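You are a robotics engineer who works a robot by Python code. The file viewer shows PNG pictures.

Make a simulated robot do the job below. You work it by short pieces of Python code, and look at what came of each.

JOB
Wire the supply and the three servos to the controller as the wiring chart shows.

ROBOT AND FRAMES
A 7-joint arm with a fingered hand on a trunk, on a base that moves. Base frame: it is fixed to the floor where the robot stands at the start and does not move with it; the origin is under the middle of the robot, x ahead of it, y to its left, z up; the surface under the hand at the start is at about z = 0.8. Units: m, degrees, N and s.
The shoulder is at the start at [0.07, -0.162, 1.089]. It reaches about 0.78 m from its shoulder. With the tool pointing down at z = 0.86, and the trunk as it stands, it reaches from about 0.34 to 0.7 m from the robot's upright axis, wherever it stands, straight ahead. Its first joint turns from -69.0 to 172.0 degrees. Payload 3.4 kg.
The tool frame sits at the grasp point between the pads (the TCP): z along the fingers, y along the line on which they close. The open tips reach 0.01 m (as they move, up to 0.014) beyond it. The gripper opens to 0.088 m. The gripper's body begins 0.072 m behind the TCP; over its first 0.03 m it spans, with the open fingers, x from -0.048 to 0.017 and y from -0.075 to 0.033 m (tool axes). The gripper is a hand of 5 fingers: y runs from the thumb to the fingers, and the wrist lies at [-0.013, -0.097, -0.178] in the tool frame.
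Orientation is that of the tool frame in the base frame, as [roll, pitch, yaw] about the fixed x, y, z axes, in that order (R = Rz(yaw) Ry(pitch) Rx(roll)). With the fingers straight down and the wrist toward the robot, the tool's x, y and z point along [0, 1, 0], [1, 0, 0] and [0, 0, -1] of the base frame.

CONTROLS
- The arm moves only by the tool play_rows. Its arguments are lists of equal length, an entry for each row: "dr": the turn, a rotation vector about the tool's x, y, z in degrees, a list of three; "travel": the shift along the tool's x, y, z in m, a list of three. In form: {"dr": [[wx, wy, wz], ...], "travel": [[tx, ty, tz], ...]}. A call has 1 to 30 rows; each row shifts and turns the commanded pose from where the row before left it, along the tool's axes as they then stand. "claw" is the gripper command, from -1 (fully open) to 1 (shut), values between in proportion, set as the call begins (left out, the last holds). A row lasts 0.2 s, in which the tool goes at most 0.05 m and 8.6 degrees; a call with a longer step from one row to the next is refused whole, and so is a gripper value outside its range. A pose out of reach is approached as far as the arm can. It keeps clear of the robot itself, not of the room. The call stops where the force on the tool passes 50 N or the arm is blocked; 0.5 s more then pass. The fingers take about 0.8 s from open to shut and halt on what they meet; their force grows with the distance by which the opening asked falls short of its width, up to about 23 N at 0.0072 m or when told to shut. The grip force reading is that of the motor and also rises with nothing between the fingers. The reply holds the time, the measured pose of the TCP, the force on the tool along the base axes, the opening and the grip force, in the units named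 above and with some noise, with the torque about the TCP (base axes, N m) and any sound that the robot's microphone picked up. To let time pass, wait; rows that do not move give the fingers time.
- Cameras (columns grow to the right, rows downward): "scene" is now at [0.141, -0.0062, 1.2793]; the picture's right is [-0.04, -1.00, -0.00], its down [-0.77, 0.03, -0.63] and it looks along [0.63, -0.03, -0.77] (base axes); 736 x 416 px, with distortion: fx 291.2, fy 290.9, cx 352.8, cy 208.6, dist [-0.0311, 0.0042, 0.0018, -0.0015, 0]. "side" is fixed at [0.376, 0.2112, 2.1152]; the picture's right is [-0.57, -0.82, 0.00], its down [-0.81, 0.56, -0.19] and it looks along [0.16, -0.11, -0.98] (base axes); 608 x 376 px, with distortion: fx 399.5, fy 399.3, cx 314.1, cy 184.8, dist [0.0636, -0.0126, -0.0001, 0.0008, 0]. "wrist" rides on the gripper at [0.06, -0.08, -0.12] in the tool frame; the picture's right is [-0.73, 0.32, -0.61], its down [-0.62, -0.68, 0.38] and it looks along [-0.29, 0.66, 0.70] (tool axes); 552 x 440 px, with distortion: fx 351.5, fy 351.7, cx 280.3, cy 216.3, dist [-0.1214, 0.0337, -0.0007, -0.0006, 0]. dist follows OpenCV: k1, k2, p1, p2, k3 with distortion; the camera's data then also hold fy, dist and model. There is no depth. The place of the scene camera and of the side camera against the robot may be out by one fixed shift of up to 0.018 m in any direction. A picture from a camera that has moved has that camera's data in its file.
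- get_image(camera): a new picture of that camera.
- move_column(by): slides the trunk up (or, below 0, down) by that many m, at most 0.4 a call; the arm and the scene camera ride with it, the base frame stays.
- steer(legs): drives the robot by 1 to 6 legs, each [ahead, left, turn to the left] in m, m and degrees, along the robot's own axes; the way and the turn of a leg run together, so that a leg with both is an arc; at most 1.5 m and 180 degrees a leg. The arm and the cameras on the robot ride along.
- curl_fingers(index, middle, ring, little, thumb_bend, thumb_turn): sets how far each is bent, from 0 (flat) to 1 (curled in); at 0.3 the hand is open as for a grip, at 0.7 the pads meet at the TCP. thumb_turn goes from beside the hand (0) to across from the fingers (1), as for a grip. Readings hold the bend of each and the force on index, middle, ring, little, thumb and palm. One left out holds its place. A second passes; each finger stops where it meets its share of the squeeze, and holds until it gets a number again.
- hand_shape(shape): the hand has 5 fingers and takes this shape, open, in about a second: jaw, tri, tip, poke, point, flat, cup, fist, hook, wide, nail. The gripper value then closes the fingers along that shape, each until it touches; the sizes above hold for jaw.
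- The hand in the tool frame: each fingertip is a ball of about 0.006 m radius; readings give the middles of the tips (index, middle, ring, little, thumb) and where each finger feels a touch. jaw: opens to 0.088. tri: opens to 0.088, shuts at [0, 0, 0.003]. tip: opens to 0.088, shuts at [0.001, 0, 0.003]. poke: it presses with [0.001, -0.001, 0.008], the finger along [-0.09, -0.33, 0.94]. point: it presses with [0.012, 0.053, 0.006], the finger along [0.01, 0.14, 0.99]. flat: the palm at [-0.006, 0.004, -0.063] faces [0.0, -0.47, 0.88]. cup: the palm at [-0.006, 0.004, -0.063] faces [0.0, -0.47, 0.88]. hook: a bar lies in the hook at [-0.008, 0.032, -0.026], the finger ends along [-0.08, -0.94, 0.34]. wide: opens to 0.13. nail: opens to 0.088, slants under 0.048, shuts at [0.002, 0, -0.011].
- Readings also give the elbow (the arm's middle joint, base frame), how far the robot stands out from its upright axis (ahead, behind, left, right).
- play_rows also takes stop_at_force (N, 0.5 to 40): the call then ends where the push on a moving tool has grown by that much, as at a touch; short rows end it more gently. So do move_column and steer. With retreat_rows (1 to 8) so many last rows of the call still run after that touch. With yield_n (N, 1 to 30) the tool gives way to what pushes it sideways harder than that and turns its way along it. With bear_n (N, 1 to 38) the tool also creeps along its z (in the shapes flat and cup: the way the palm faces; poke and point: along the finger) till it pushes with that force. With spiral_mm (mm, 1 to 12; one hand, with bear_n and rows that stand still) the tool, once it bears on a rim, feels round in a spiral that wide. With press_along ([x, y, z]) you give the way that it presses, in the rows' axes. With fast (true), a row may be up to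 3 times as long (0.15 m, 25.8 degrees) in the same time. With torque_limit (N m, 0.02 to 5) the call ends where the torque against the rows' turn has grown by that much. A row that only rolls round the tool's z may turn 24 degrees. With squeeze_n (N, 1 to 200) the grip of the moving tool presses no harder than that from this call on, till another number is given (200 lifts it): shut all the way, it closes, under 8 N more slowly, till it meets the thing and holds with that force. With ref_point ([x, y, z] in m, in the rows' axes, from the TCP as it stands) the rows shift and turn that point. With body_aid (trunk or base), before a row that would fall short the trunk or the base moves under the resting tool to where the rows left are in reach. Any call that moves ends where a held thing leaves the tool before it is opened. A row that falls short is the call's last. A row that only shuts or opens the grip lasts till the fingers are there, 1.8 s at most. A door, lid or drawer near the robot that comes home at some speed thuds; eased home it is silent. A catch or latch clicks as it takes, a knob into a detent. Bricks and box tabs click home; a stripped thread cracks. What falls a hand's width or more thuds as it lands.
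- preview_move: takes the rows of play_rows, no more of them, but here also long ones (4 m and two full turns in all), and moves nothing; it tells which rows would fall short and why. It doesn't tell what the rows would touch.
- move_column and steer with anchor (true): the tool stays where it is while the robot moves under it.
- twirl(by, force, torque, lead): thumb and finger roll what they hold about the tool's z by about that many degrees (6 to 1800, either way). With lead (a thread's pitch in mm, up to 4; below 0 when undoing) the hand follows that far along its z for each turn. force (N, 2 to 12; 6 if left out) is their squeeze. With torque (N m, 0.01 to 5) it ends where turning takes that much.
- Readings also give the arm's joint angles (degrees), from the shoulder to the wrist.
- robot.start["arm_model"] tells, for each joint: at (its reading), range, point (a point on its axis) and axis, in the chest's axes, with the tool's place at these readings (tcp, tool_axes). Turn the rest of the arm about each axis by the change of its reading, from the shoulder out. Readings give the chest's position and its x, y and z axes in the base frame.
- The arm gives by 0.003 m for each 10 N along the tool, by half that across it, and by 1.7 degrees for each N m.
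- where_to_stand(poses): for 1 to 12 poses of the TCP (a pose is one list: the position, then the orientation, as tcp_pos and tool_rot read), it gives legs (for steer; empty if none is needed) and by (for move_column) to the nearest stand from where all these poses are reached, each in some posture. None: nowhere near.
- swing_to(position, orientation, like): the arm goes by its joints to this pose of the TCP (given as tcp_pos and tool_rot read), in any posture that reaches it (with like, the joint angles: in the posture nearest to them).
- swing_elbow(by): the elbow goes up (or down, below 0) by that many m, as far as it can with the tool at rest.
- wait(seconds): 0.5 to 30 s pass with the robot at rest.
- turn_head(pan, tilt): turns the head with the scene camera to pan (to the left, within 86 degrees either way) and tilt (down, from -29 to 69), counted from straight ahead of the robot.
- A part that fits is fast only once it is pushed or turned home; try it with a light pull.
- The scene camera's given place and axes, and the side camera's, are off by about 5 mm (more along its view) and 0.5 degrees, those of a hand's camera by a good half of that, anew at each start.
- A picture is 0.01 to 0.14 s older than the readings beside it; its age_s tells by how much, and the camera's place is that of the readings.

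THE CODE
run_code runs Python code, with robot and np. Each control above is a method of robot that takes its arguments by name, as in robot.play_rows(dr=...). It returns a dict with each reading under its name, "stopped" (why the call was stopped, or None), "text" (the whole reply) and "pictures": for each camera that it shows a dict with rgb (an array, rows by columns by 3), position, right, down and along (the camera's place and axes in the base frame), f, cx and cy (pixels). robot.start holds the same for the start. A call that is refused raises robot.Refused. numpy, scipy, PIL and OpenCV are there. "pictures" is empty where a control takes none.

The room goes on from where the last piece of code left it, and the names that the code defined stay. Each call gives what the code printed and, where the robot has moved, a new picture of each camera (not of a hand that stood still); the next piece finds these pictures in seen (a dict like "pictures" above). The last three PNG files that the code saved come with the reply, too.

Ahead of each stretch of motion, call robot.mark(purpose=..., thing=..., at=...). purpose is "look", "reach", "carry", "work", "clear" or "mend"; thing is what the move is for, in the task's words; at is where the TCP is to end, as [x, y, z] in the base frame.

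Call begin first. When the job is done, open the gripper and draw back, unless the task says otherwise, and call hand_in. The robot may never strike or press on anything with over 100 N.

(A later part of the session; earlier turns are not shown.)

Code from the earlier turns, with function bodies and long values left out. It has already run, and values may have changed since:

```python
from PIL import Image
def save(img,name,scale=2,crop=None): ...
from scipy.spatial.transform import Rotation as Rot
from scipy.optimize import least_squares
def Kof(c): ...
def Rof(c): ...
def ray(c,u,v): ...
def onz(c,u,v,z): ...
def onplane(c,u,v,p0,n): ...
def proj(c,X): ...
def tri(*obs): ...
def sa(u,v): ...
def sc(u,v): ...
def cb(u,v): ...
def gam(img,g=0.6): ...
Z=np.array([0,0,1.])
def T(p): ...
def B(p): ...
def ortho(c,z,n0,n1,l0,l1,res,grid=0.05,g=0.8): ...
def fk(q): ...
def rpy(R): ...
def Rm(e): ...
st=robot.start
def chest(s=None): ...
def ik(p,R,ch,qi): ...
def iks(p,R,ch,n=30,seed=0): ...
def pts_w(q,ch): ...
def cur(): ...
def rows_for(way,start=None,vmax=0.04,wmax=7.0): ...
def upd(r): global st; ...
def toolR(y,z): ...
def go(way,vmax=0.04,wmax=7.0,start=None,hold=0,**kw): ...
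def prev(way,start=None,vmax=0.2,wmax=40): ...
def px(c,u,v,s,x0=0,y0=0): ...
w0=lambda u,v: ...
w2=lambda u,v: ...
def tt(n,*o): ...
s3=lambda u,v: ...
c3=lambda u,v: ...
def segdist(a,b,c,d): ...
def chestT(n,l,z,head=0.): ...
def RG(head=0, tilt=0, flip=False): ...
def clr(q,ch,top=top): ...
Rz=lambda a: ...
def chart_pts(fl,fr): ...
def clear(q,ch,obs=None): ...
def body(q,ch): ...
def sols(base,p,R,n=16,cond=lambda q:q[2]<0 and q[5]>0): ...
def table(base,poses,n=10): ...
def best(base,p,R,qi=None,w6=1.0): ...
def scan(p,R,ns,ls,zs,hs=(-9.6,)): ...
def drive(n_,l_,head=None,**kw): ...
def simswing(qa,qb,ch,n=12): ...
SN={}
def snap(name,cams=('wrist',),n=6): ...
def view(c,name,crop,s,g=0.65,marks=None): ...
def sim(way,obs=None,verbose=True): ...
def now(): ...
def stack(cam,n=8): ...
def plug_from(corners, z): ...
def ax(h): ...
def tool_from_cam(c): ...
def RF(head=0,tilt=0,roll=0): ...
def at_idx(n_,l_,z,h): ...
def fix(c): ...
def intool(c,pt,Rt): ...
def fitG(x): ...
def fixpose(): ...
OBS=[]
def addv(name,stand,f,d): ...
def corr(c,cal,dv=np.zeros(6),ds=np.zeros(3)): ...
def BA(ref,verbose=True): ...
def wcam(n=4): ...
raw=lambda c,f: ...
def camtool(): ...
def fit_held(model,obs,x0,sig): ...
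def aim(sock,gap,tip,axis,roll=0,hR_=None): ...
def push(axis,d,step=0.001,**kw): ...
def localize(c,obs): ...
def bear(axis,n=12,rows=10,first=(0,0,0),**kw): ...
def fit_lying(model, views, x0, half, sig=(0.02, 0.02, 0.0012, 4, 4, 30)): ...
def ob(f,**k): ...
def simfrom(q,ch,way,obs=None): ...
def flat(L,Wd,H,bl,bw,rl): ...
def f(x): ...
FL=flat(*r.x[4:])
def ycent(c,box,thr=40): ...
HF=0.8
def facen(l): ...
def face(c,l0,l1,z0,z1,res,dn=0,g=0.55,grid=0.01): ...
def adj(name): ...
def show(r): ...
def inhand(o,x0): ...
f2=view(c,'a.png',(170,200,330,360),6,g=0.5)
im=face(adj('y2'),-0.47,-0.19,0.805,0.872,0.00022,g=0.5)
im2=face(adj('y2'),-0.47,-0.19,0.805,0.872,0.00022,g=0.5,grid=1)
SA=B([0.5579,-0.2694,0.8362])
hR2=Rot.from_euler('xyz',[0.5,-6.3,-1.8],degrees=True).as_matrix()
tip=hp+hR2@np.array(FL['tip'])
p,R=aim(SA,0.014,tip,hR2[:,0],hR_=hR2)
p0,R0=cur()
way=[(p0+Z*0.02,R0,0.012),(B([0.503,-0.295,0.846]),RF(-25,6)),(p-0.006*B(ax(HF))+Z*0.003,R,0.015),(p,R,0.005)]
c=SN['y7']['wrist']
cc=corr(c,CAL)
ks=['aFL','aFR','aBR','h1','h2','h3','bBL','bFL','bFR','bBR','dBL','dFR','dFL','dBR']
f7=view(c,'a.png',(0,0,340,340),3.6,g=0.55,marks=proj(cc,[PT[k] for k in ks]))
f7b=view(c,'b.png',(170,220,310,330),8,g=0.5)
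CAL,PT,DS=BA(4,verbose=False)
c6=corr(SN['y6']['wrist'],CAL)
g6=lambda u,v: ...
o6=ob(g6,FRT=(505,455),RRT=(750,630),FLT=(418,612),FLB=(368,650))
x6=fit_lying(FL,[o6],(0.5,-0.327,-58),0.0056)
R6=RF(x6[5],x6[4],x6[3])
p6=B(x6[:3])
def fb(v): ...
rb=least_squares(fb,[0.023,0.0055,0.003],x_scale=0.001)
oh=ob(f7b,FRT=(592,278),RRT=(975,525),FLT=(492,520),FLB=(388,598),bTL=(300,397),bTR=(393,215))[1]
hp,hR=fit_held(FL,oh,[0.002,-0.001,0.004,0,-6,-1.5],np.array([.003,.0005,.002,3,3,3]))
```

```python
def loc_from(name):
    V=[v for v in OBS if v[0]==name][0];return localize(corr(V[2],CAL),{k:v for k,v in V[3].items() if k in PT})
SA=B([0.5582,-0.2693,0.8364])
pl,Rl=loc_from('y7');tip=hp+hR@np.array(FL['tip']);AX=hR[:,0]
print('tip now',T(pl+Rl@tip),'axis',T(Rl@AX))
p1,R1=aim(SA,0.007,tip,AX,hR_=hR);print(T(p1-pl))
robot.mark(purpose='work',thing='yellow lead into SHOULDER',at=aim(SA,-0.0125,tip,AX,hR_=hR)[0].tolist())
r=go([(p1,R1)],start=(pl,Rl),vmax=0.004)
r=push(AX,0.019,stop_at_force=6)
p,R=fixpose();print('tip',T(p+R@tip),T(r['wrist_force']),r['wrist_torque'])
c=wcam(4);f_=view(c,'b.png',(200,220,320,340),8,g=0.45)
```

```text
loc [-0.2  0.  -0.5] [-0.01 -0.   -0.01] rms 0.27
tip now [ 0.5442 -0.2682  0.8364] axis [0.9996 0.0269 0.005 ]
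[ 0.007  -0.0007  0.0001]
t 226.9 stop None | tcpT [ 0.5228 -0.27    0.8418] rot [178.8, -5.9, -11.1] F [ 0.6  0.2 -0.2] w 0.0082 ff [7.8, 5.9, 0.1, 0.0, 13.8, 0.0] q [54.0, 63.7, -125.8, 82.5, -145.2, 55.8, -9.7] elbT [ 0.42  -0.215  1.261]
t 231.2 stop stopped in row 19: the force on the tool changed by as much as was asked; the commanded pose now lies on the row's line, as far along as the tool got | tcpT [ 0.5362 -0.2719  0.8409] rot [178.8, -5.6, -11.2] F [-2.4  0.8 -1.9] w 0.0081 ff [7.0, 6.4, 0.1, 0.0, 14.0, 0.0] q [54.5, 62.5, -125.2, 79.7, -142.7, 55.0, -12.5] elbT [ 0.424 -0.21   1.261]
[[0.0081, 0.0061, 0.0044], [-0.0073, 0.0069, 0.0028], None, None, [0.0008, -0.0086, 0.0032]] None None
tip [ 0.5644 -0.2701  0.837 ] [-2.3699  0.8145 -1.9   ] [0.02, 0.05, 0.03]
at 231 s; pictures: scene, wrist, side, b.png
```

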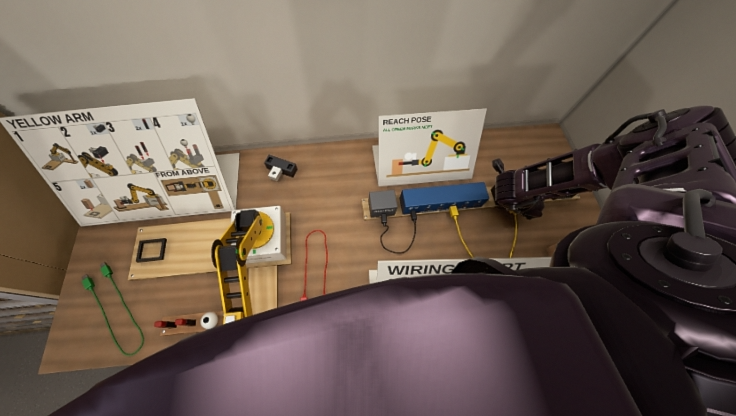

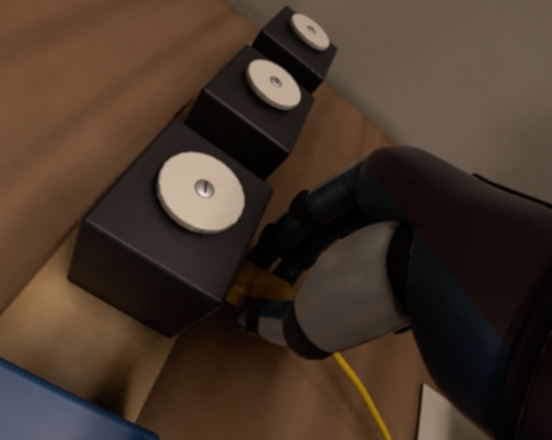

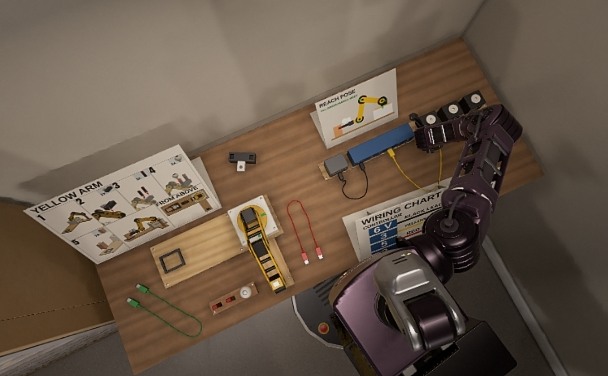

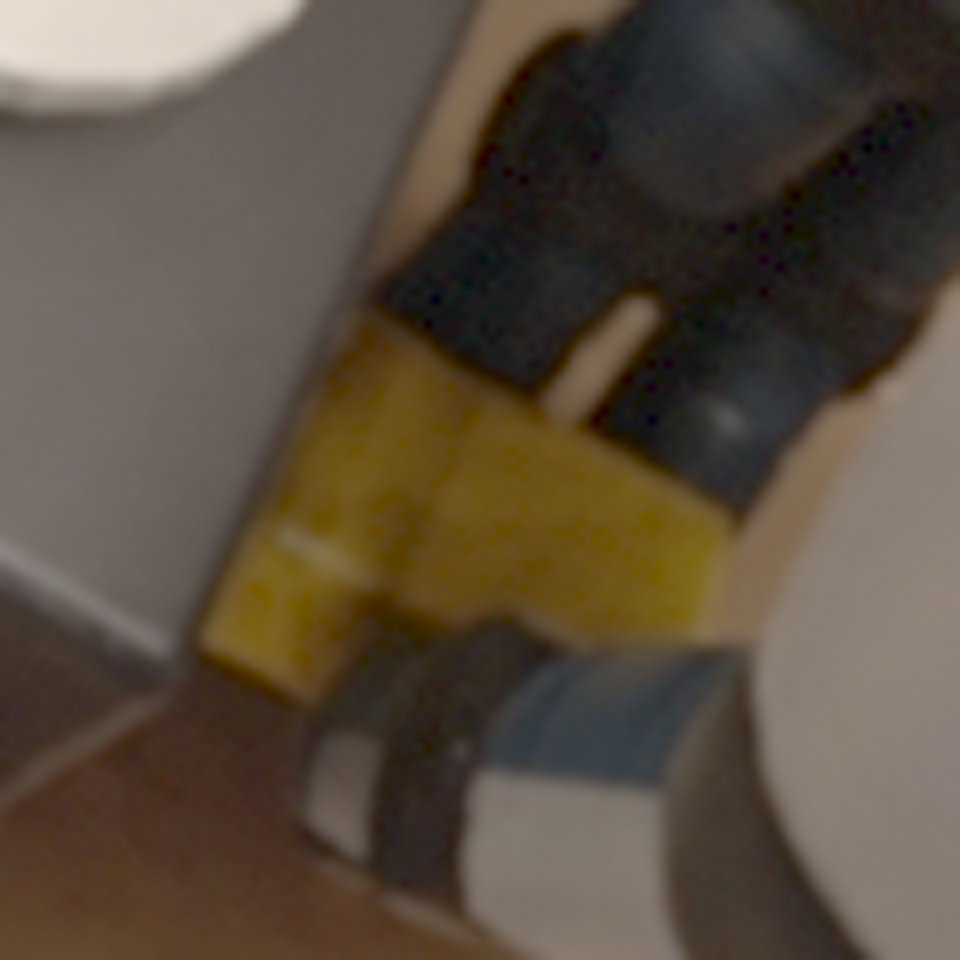

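```python
r=bear(AX,n=18,rows=14,first=(0,-0.0004,0.0009),squeeze_n=18)
p,R=fixpose();print('tip',T(p+R@tip),T(r['wrist_force']),r['wrist_torque'],r['fingertips'])
c=wcam(4);f_=view(c,'b.png',(200,220,320,340),8,g=0.45)
```

```text
t 234.2 stop None | tcpT [ 0.5434 -0.2752  0.8403] rot [178.5, -5.3, -11.2] F [-13.5  -0.8  -0.7] w 0.008 ff [9.3, 8.7, 0.0, 0.0, 18.5, 0.0] q [54.7, 61.3, -124.7, 77.1, -140.4, 54.5, -15.0] elbT [ 0.428 -0.206  1.258]
[[0.007, 0.0051, 0.0026], [-0.0076, 0.0072, 0.0025], None, None, [-0.0059, -0.0088, 0.003]] [-14.08, 2.49, -1.38]
, tilt: [-15.0, 66.0]
tip [ 0.5724 -0.2722  0.8361] [-13.4619  -0.7661  -0.7   ] [-0.01, 0.03, -0.05] [[0.0072, 0.0095, 0.0029], [-0.0068, 0.01, 0.0026], [-0.0202, -0.0043, -0.0555], [-0.0313, -0.0035, -0.0595], [-0.0066, -0.0129, 0.0023]]
at 234 s; pictures: scene, wrist, side, b.png
```

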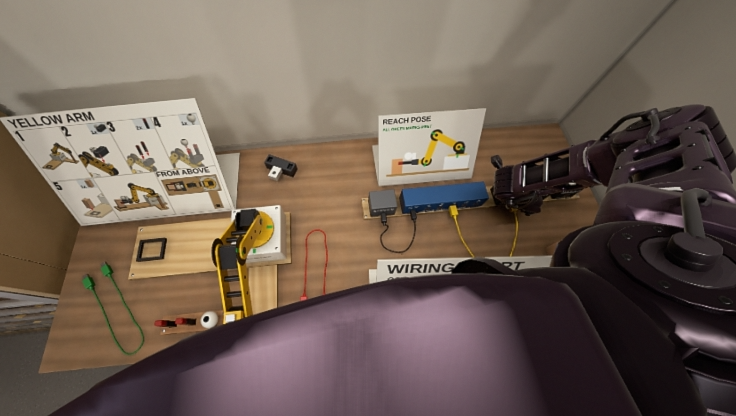

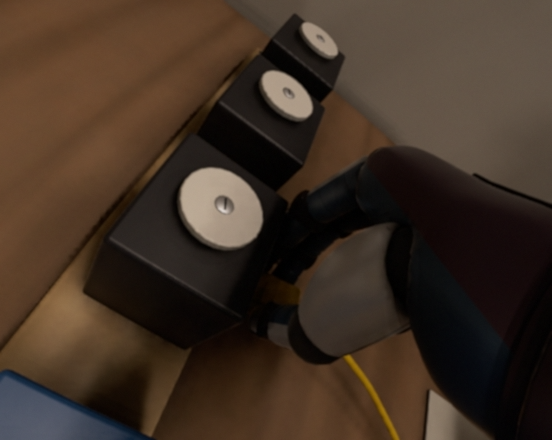

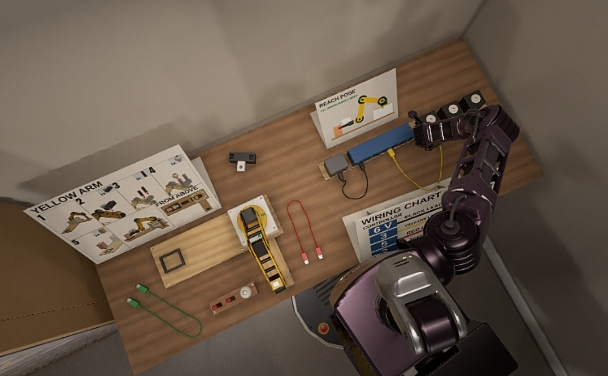

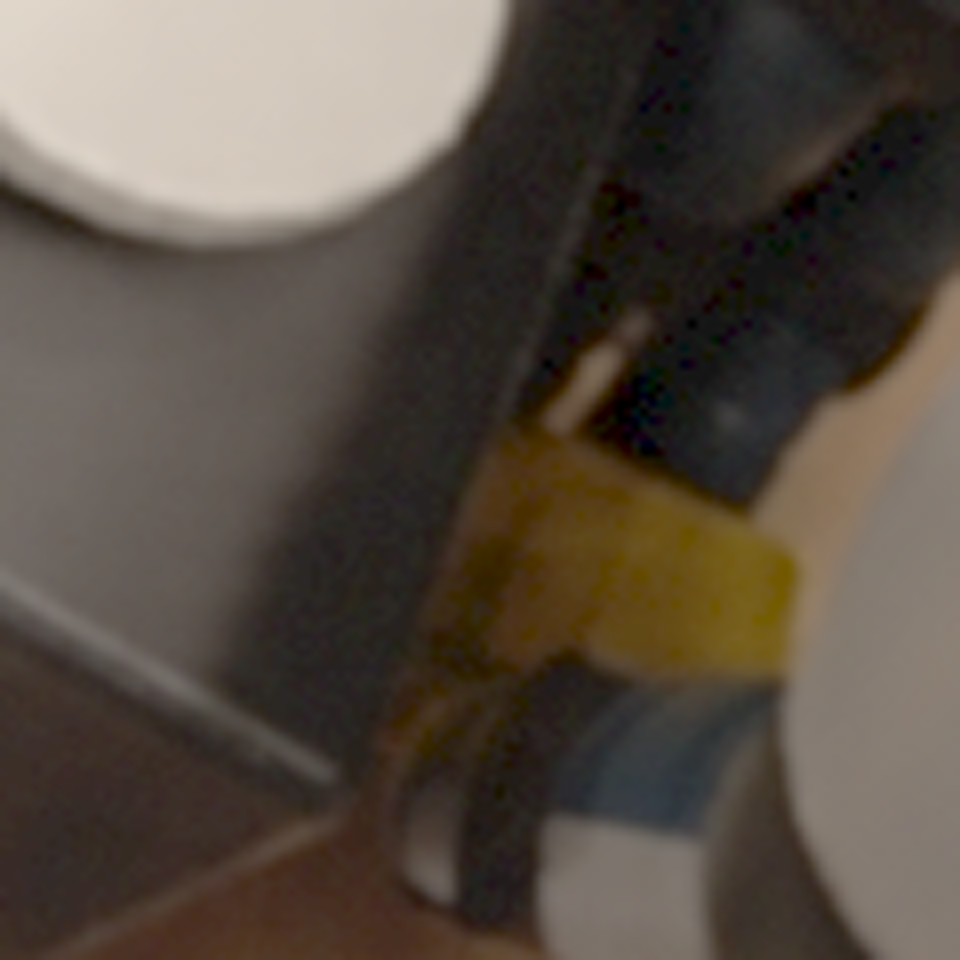

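```python
c=wcam(8);fa=view(c,'a.png',(70,100,340,360),4.5,g=0.5,marks=proj(c,[PT[k] for k in ['aFL','aFR','aBL','aBR','aFLb','h1']]))
for uv in [(800,555),(530,425)]:
    print(T(onz(*px(c,*uv,8,200,220),0.842)))
```

```text
[ 0.53   -0.2795  0.842 ]
[ 0.5481 -0.2768  0.842 ]
at 234 s; pictures: a.png
```

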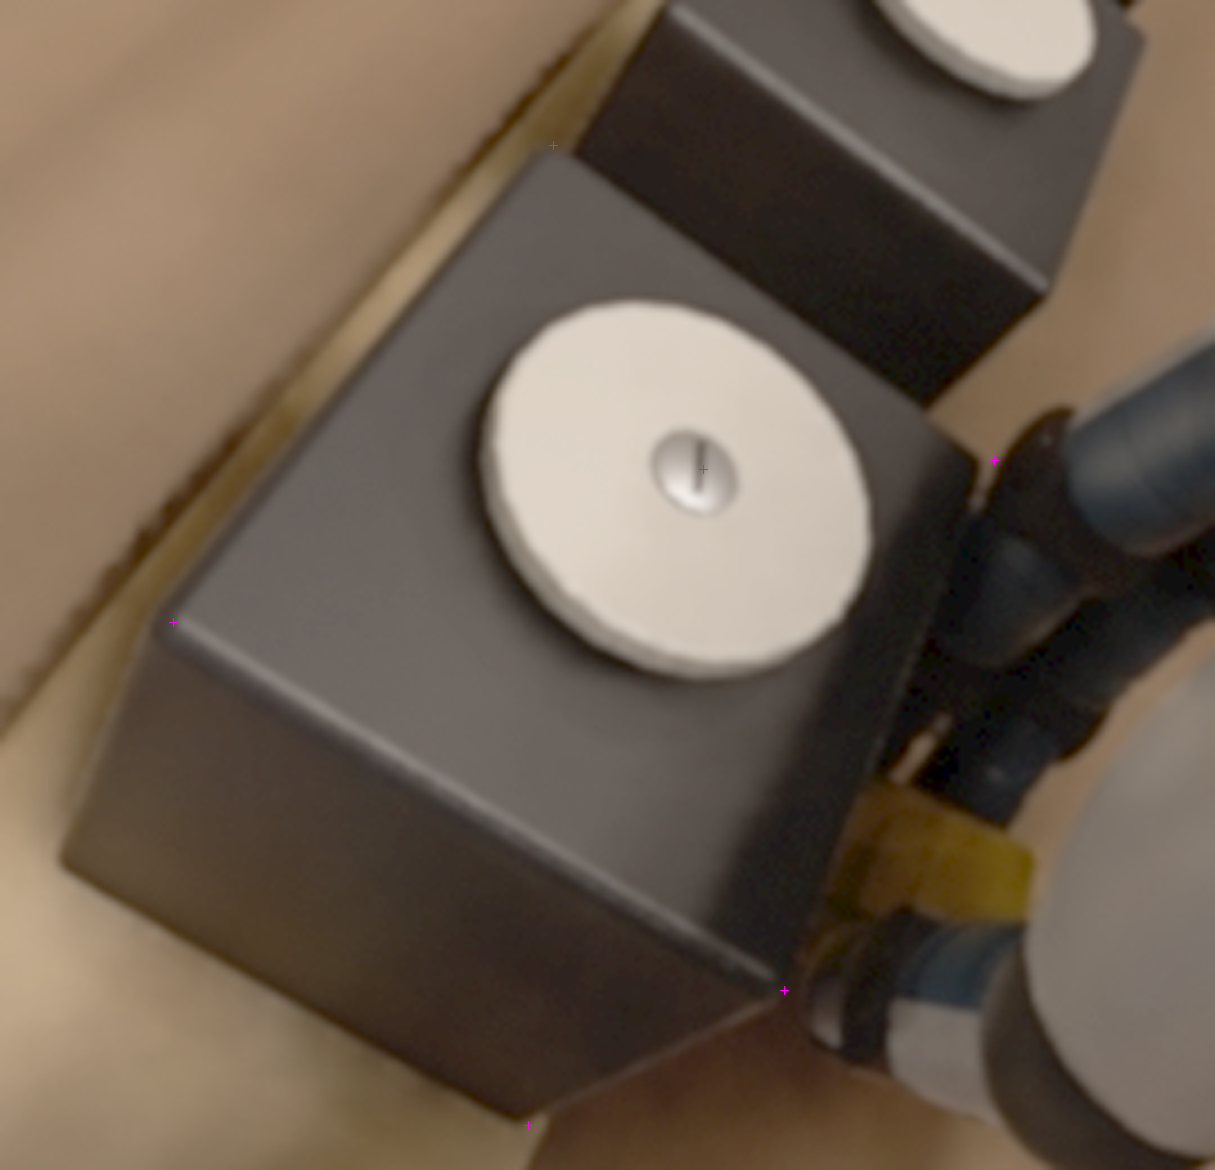

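```python
r=robot.play_rows(dr=[[0,0,1.0]]*3+[[0,0,0]]*7,travel=[[0,-0.001,0]]*3+[[0,0,0]]*7,bear_n=18,press_along=AX.tolist());upd(r)
p,R=fixpose();print('tip',T(p+R@tip),T(r['wrist_force']),r['wrist_torque'],r['fingertips'])
c=wcam(4);f_=view(c,'b.png',(200,220,320,340),8,g=0.45)
```

```text
t 236.4 stop None | tcpT [ 0.5466 -0.2719  0.841 ] rot [178.5, -5.6, -14.3] F [-18.1  -3.9  -2.4] w 0.0082 ff [13.3, 9.2, 0.1, 0.0, 16.9, 0.0] q [54.7, 60.3, -123.9, 75.7, -137.5, 55.6, -14.8] elbT [ 0.432 -0.204  1.255]
tip [ 0.5749 -0.2716  0.8366] [-18.1045  -3.888   -2.4   ] [-0.02, 0.0, -0.09] [[0.0072, 0.0095, 0.0029], [-0.0074, 0.011, 0.0032], [-0.0202, -0.0043, -0.0555], [-0.0313, -0.0035, -0.0595], [-0.0083, -0.0118, 0.0009]]
at 236 s; pictures: scene, wrist, side, b.png
```

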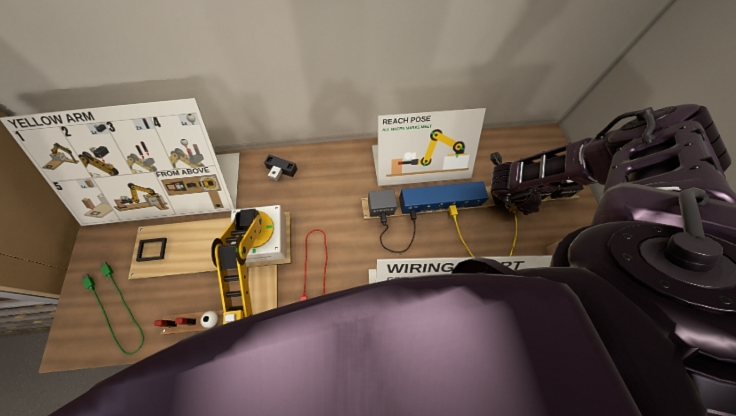

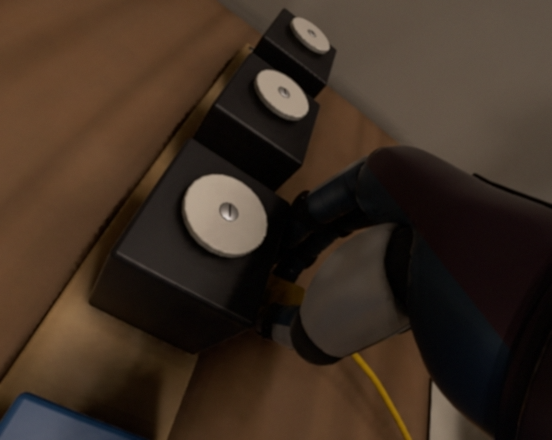

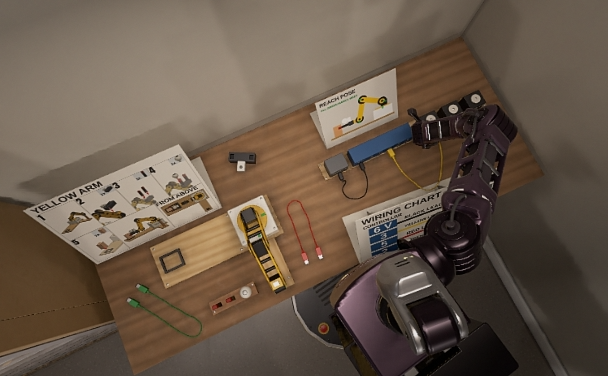

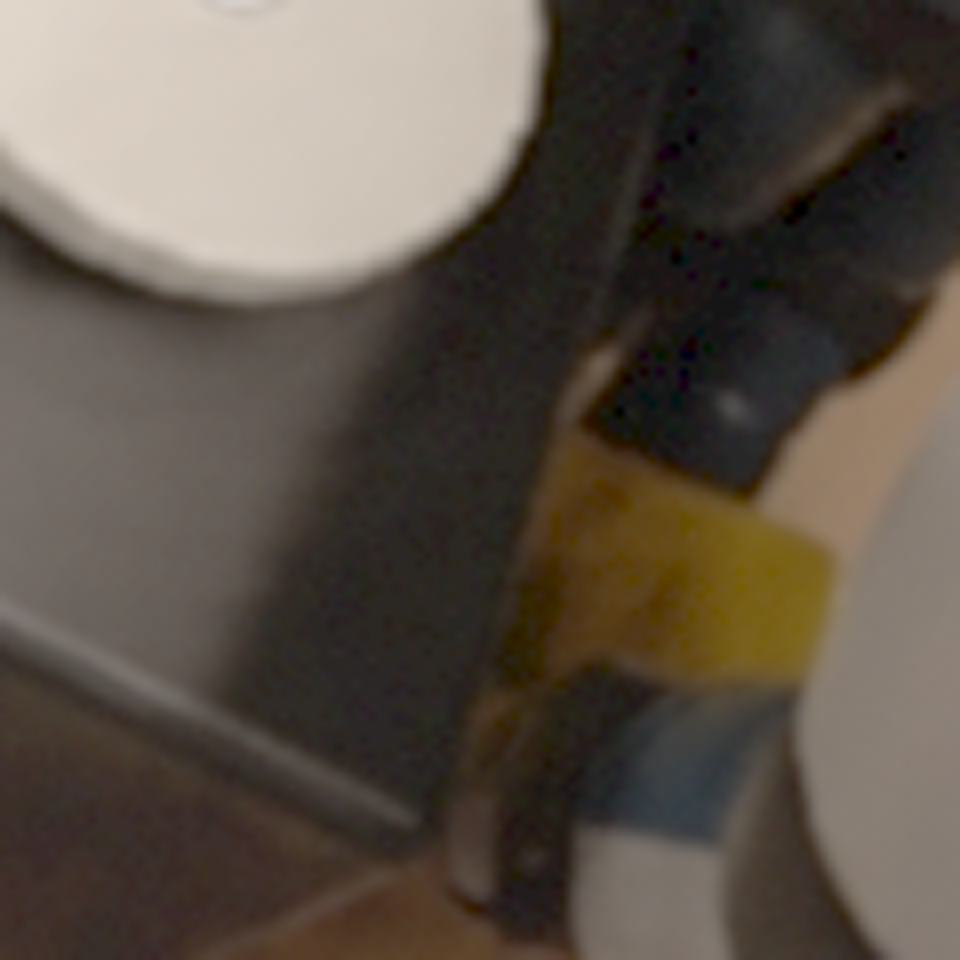

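```python
c=wcam(8);fa=view(c,'a.png',(70,100,340,360),4.5,g=0.5,marks=proj(c,[PT[k] for k in ['aFL','aFR','aBL','aBR','aFLb','h1']]))
for z in (0.842,0.845):
  for uv in [(838,550),(585,437),(812,665)]:
    print(T(onz(*px(c,*uv,8,200,220),z)))
b=fix(stack('side',6));view(b,'b.png',(400,95,480,165),12,g=0.55)
```

```text
[ 0.529  -0.2795  0.842 ]
[ 0.5462 -0.2775  0.842 ]
[ 0.5289 -0.272   0.842 ]
[ 0.5307 -0.2775  0.845 ]
[ 0.5475 -0.2754  0.845 ]
[ 0.5306 -0.2701  0.845 ]
at 236 s; pictures: a.png, b.png
```

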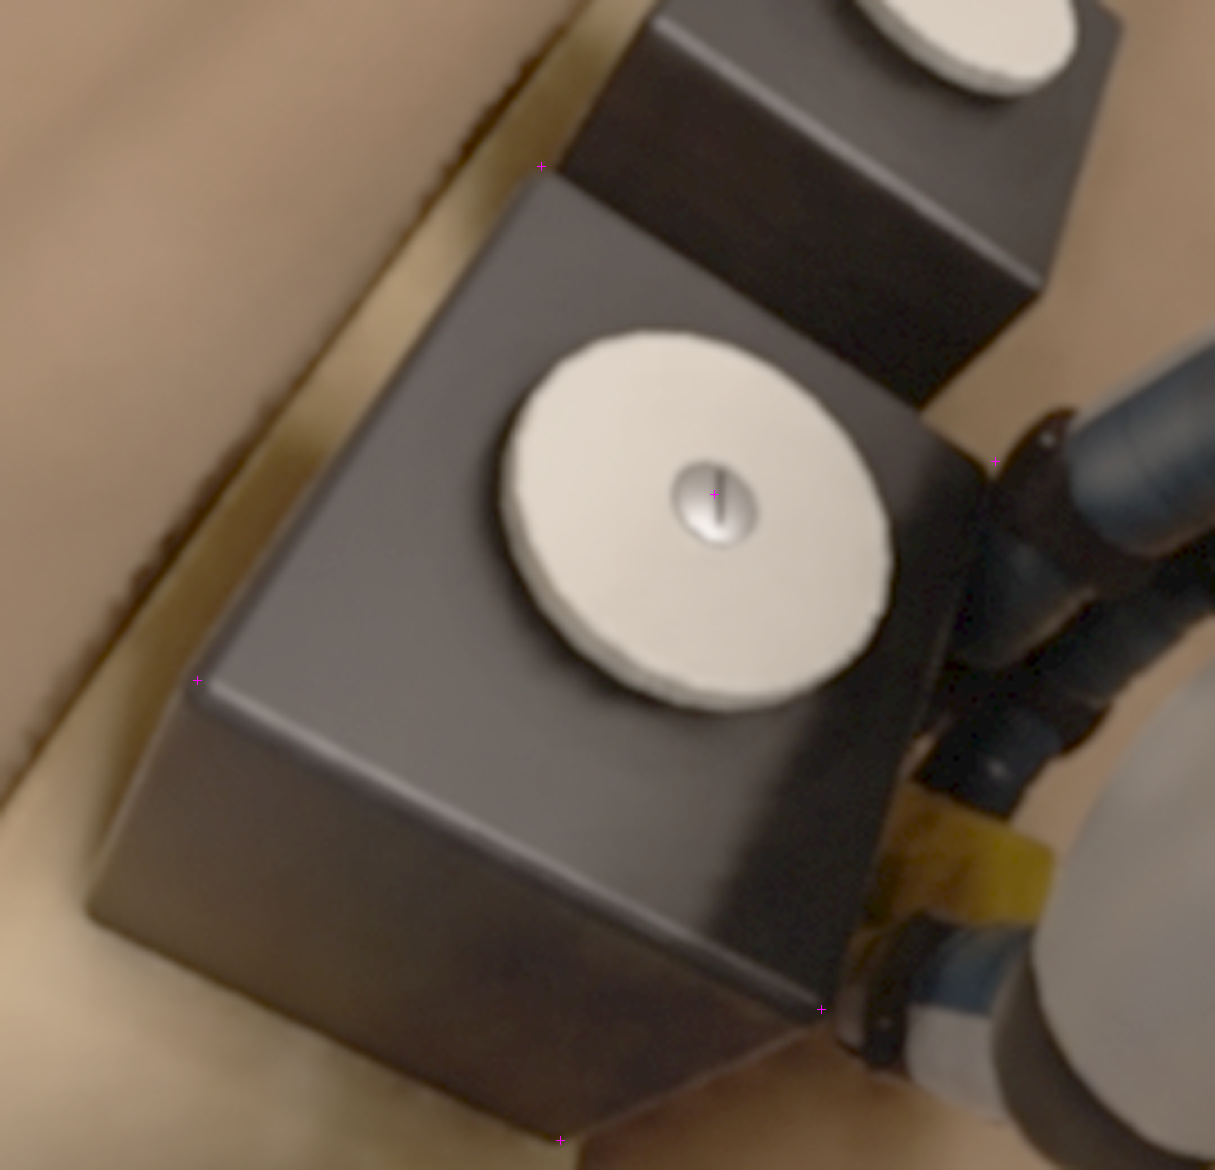

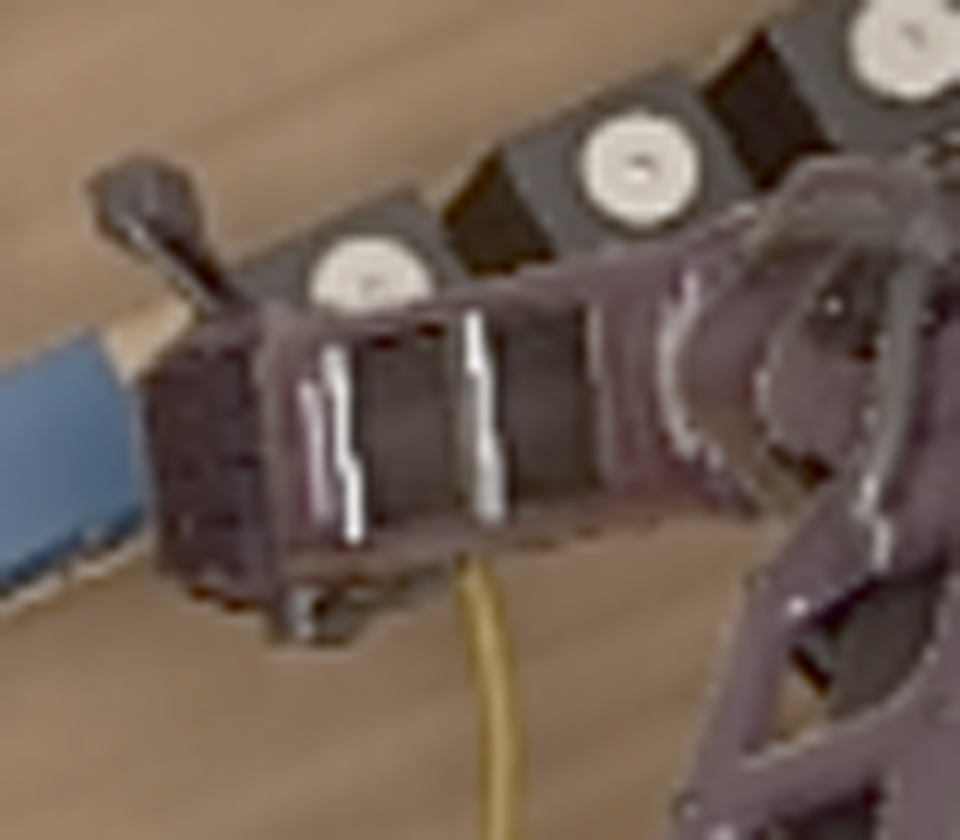

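```python
r=robot.play_rows(dr=[[0,0,0]]*6,travel=[[0,0.0003,0.001]]*3+[[0,0,0]]*3);upd(r)
p,R=fixpose();print('tip',T(p+R@tip),T(r['wrist_force']),r['wrist_torque'],r['fingertips'])
c=wcam(4);f_=view(c,'b.png',(200,220,320,340),8,g=0.45)
```

```text
t 237.7 stop None | tcpT [ 0.547  -0.2724  0.8397] rot [178.4, -5.7, -14.3] F [-18.5  -1.1   4.5] w 0.0082 ff [14.7, 8.5, 0.1, 0.0, 17.7, 0.1] q [54.5, 60.1, -123.8, 75.1, -137.4, 55.2, -15.0] elbT [ 0.43  -0.205  1.256]
tip [ 0.5757 -0.272   0.8363] [-18.475   -1.1108   4.5   ] [-0.07, 0.03, -0.1] [[0.0064, 0.0082, 0.0027], [-0.0074, 0.011, 0.0032], [-0.0202, -0.0043, -0.0555], [-0.0313, -0.0035, -0.0595], [-0.0083, -0.0118, 0.0009]]
at 238 s; pictures: scene, wrist, side, b.png
```

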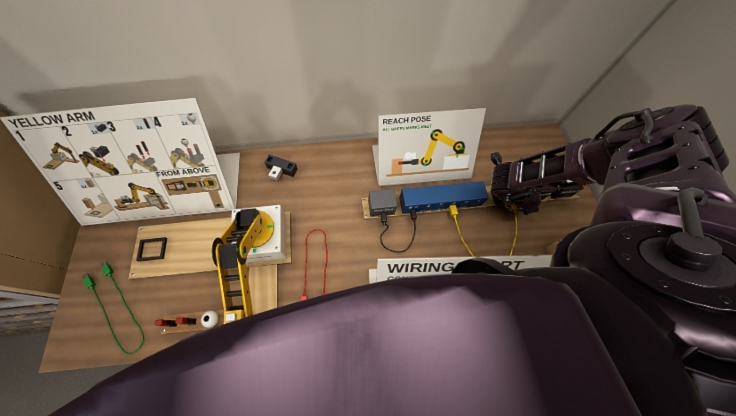

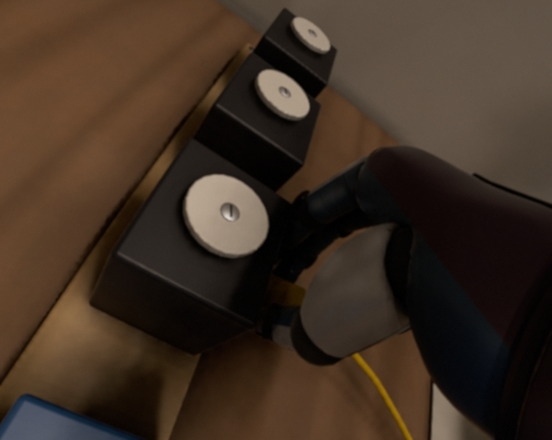

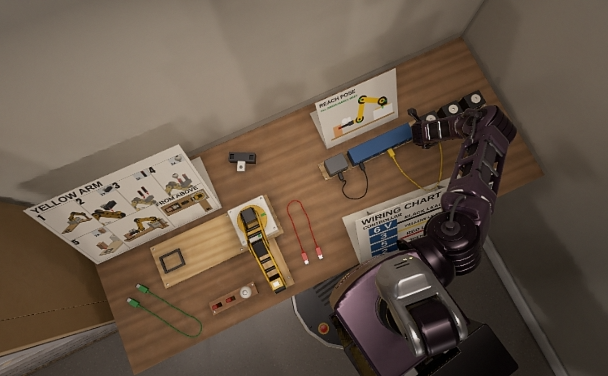

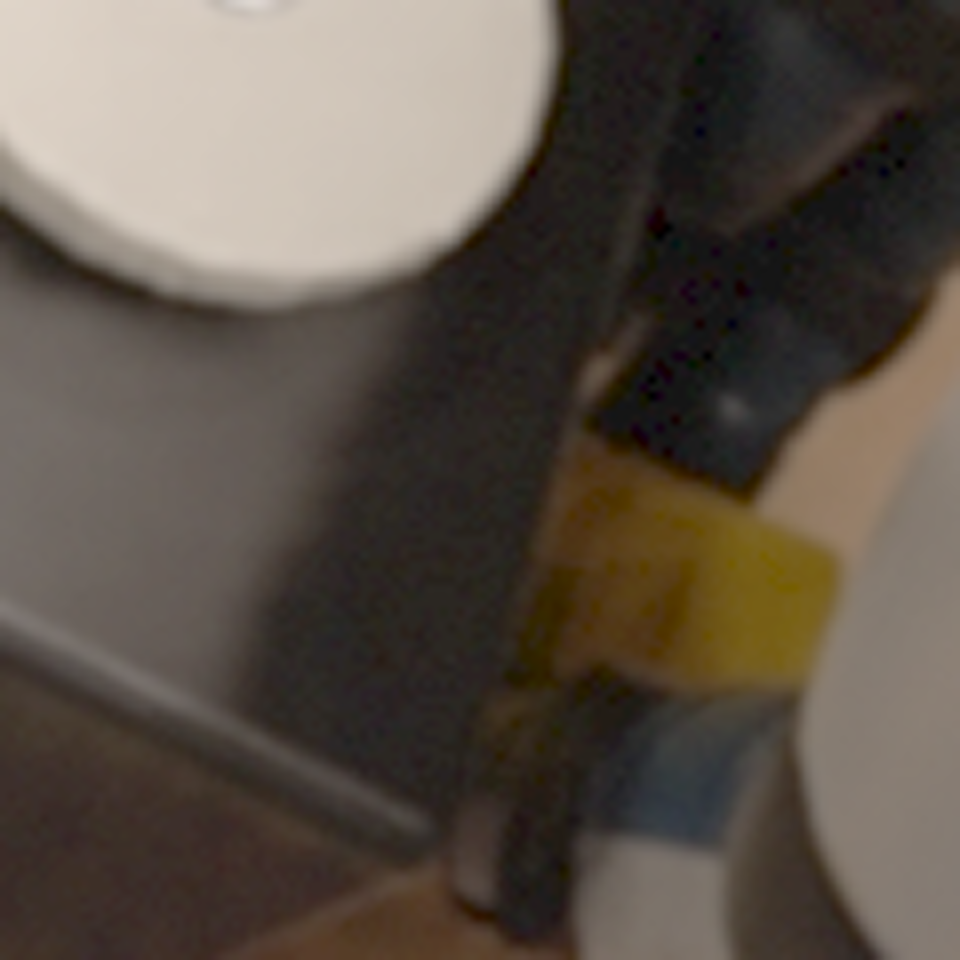

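```python
robot.mark(purpose='mend',thing='yellow lead into SHOULDER',at=(np.array(st['tcp_pos'])-0.014*B(ax(HF))).tolist())
d=-AX*0.0038+np.array([0,0,-0.0005])
r=robot.play_rows(dr=[[0,0,0]]*4,travel=[d.tolist()]*4);upd(r);print(r['fingertips'])
c=wcam(4);f_=view(c,'b.png',(200,220,320,340),8,g=0.45)
```

```text
t 238.9 stop None | tcpT [ 0.543  -0.2701  0.8382] rot [178.7, -6.2, -14.1] F [ 3.1 -4.3 -0.6] w 0.0081 ff [11.1, 8.6, 0.0, 0.0, 15.8, 0.0] q [54.2, 61.6, -123.7, 78.3, -140.3, 56.1, -12.2] elbT [ 0.428 -0.209  1.256]
[[0.0079, 0.0099, 0.0037], [-0.0071, 0.011, 0.0034], [-0.0202, -0.0043, -0.0555], [-0.0313, -0.0035, -0.0595], [-0.0041, -0.0122, 0.0018]]
at 239 s; pictures: scene, wrist, side, b.png
```

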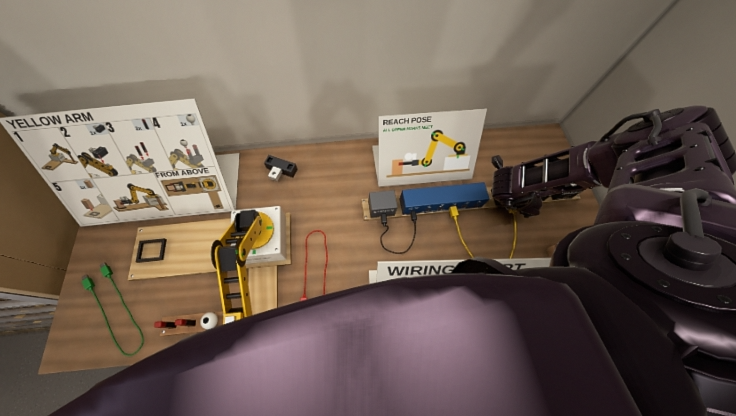

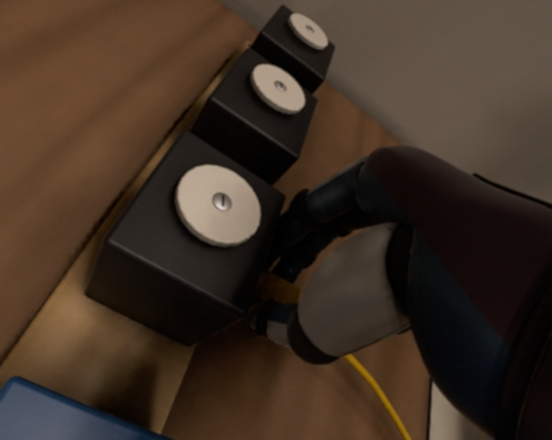

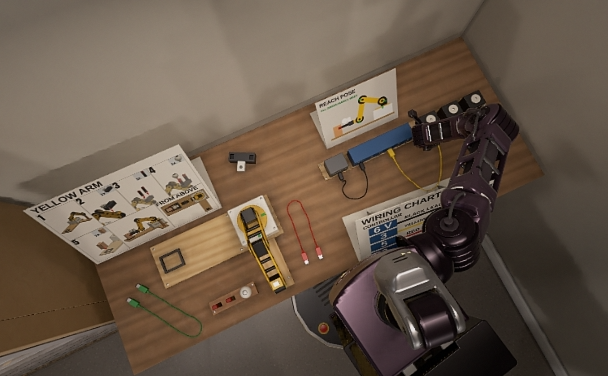

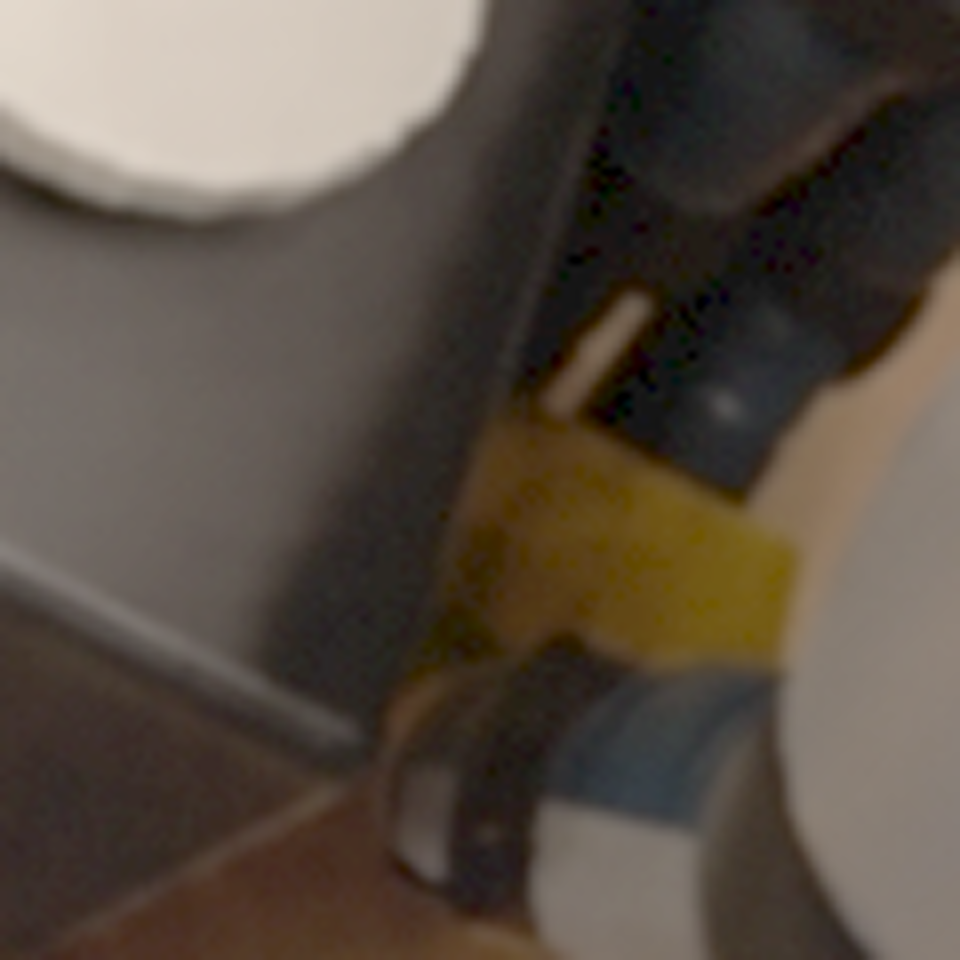

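```python
r=robot.play_rows(dr=[[0,0,0]]*5,travel=[[0,0.001,0],[0,0.0005,0],[-0.003,0,0],[-0.003,0,0],[0,0,0]],claw=0.3);upd(r)
snap('y8',n=8);c=SN['y8']['wrist'];cc=corr(c,CAL)
fa=view(c,'a.png',(50,80,340,360),4.2,g=0.5,marks=proj(cc,[PT[k] for k in ['aFL','aFR','aBL','aBR','aFLb','h1']]))
f_=view(c,'b.png',(200,220,320,340),8,g=0.45)
```

```text
t 241.5 stop None | tcpT [ 0.5357 -0.271   0.8392] rot [179.3, -5.8, -14.3] F [-0.6  0.1  0.5] w 0.0316 ff [0.0, 0.0, 0.1, 0.1, 0.1, 0.1] q [53.6, 62.0, -123.7, 78.6, -140.3, 55.4, -12.0] elbT [ 0.424 -0.212  1.256]
at 242 s; pictures: scene, wrist, side, a.png, b.png
```

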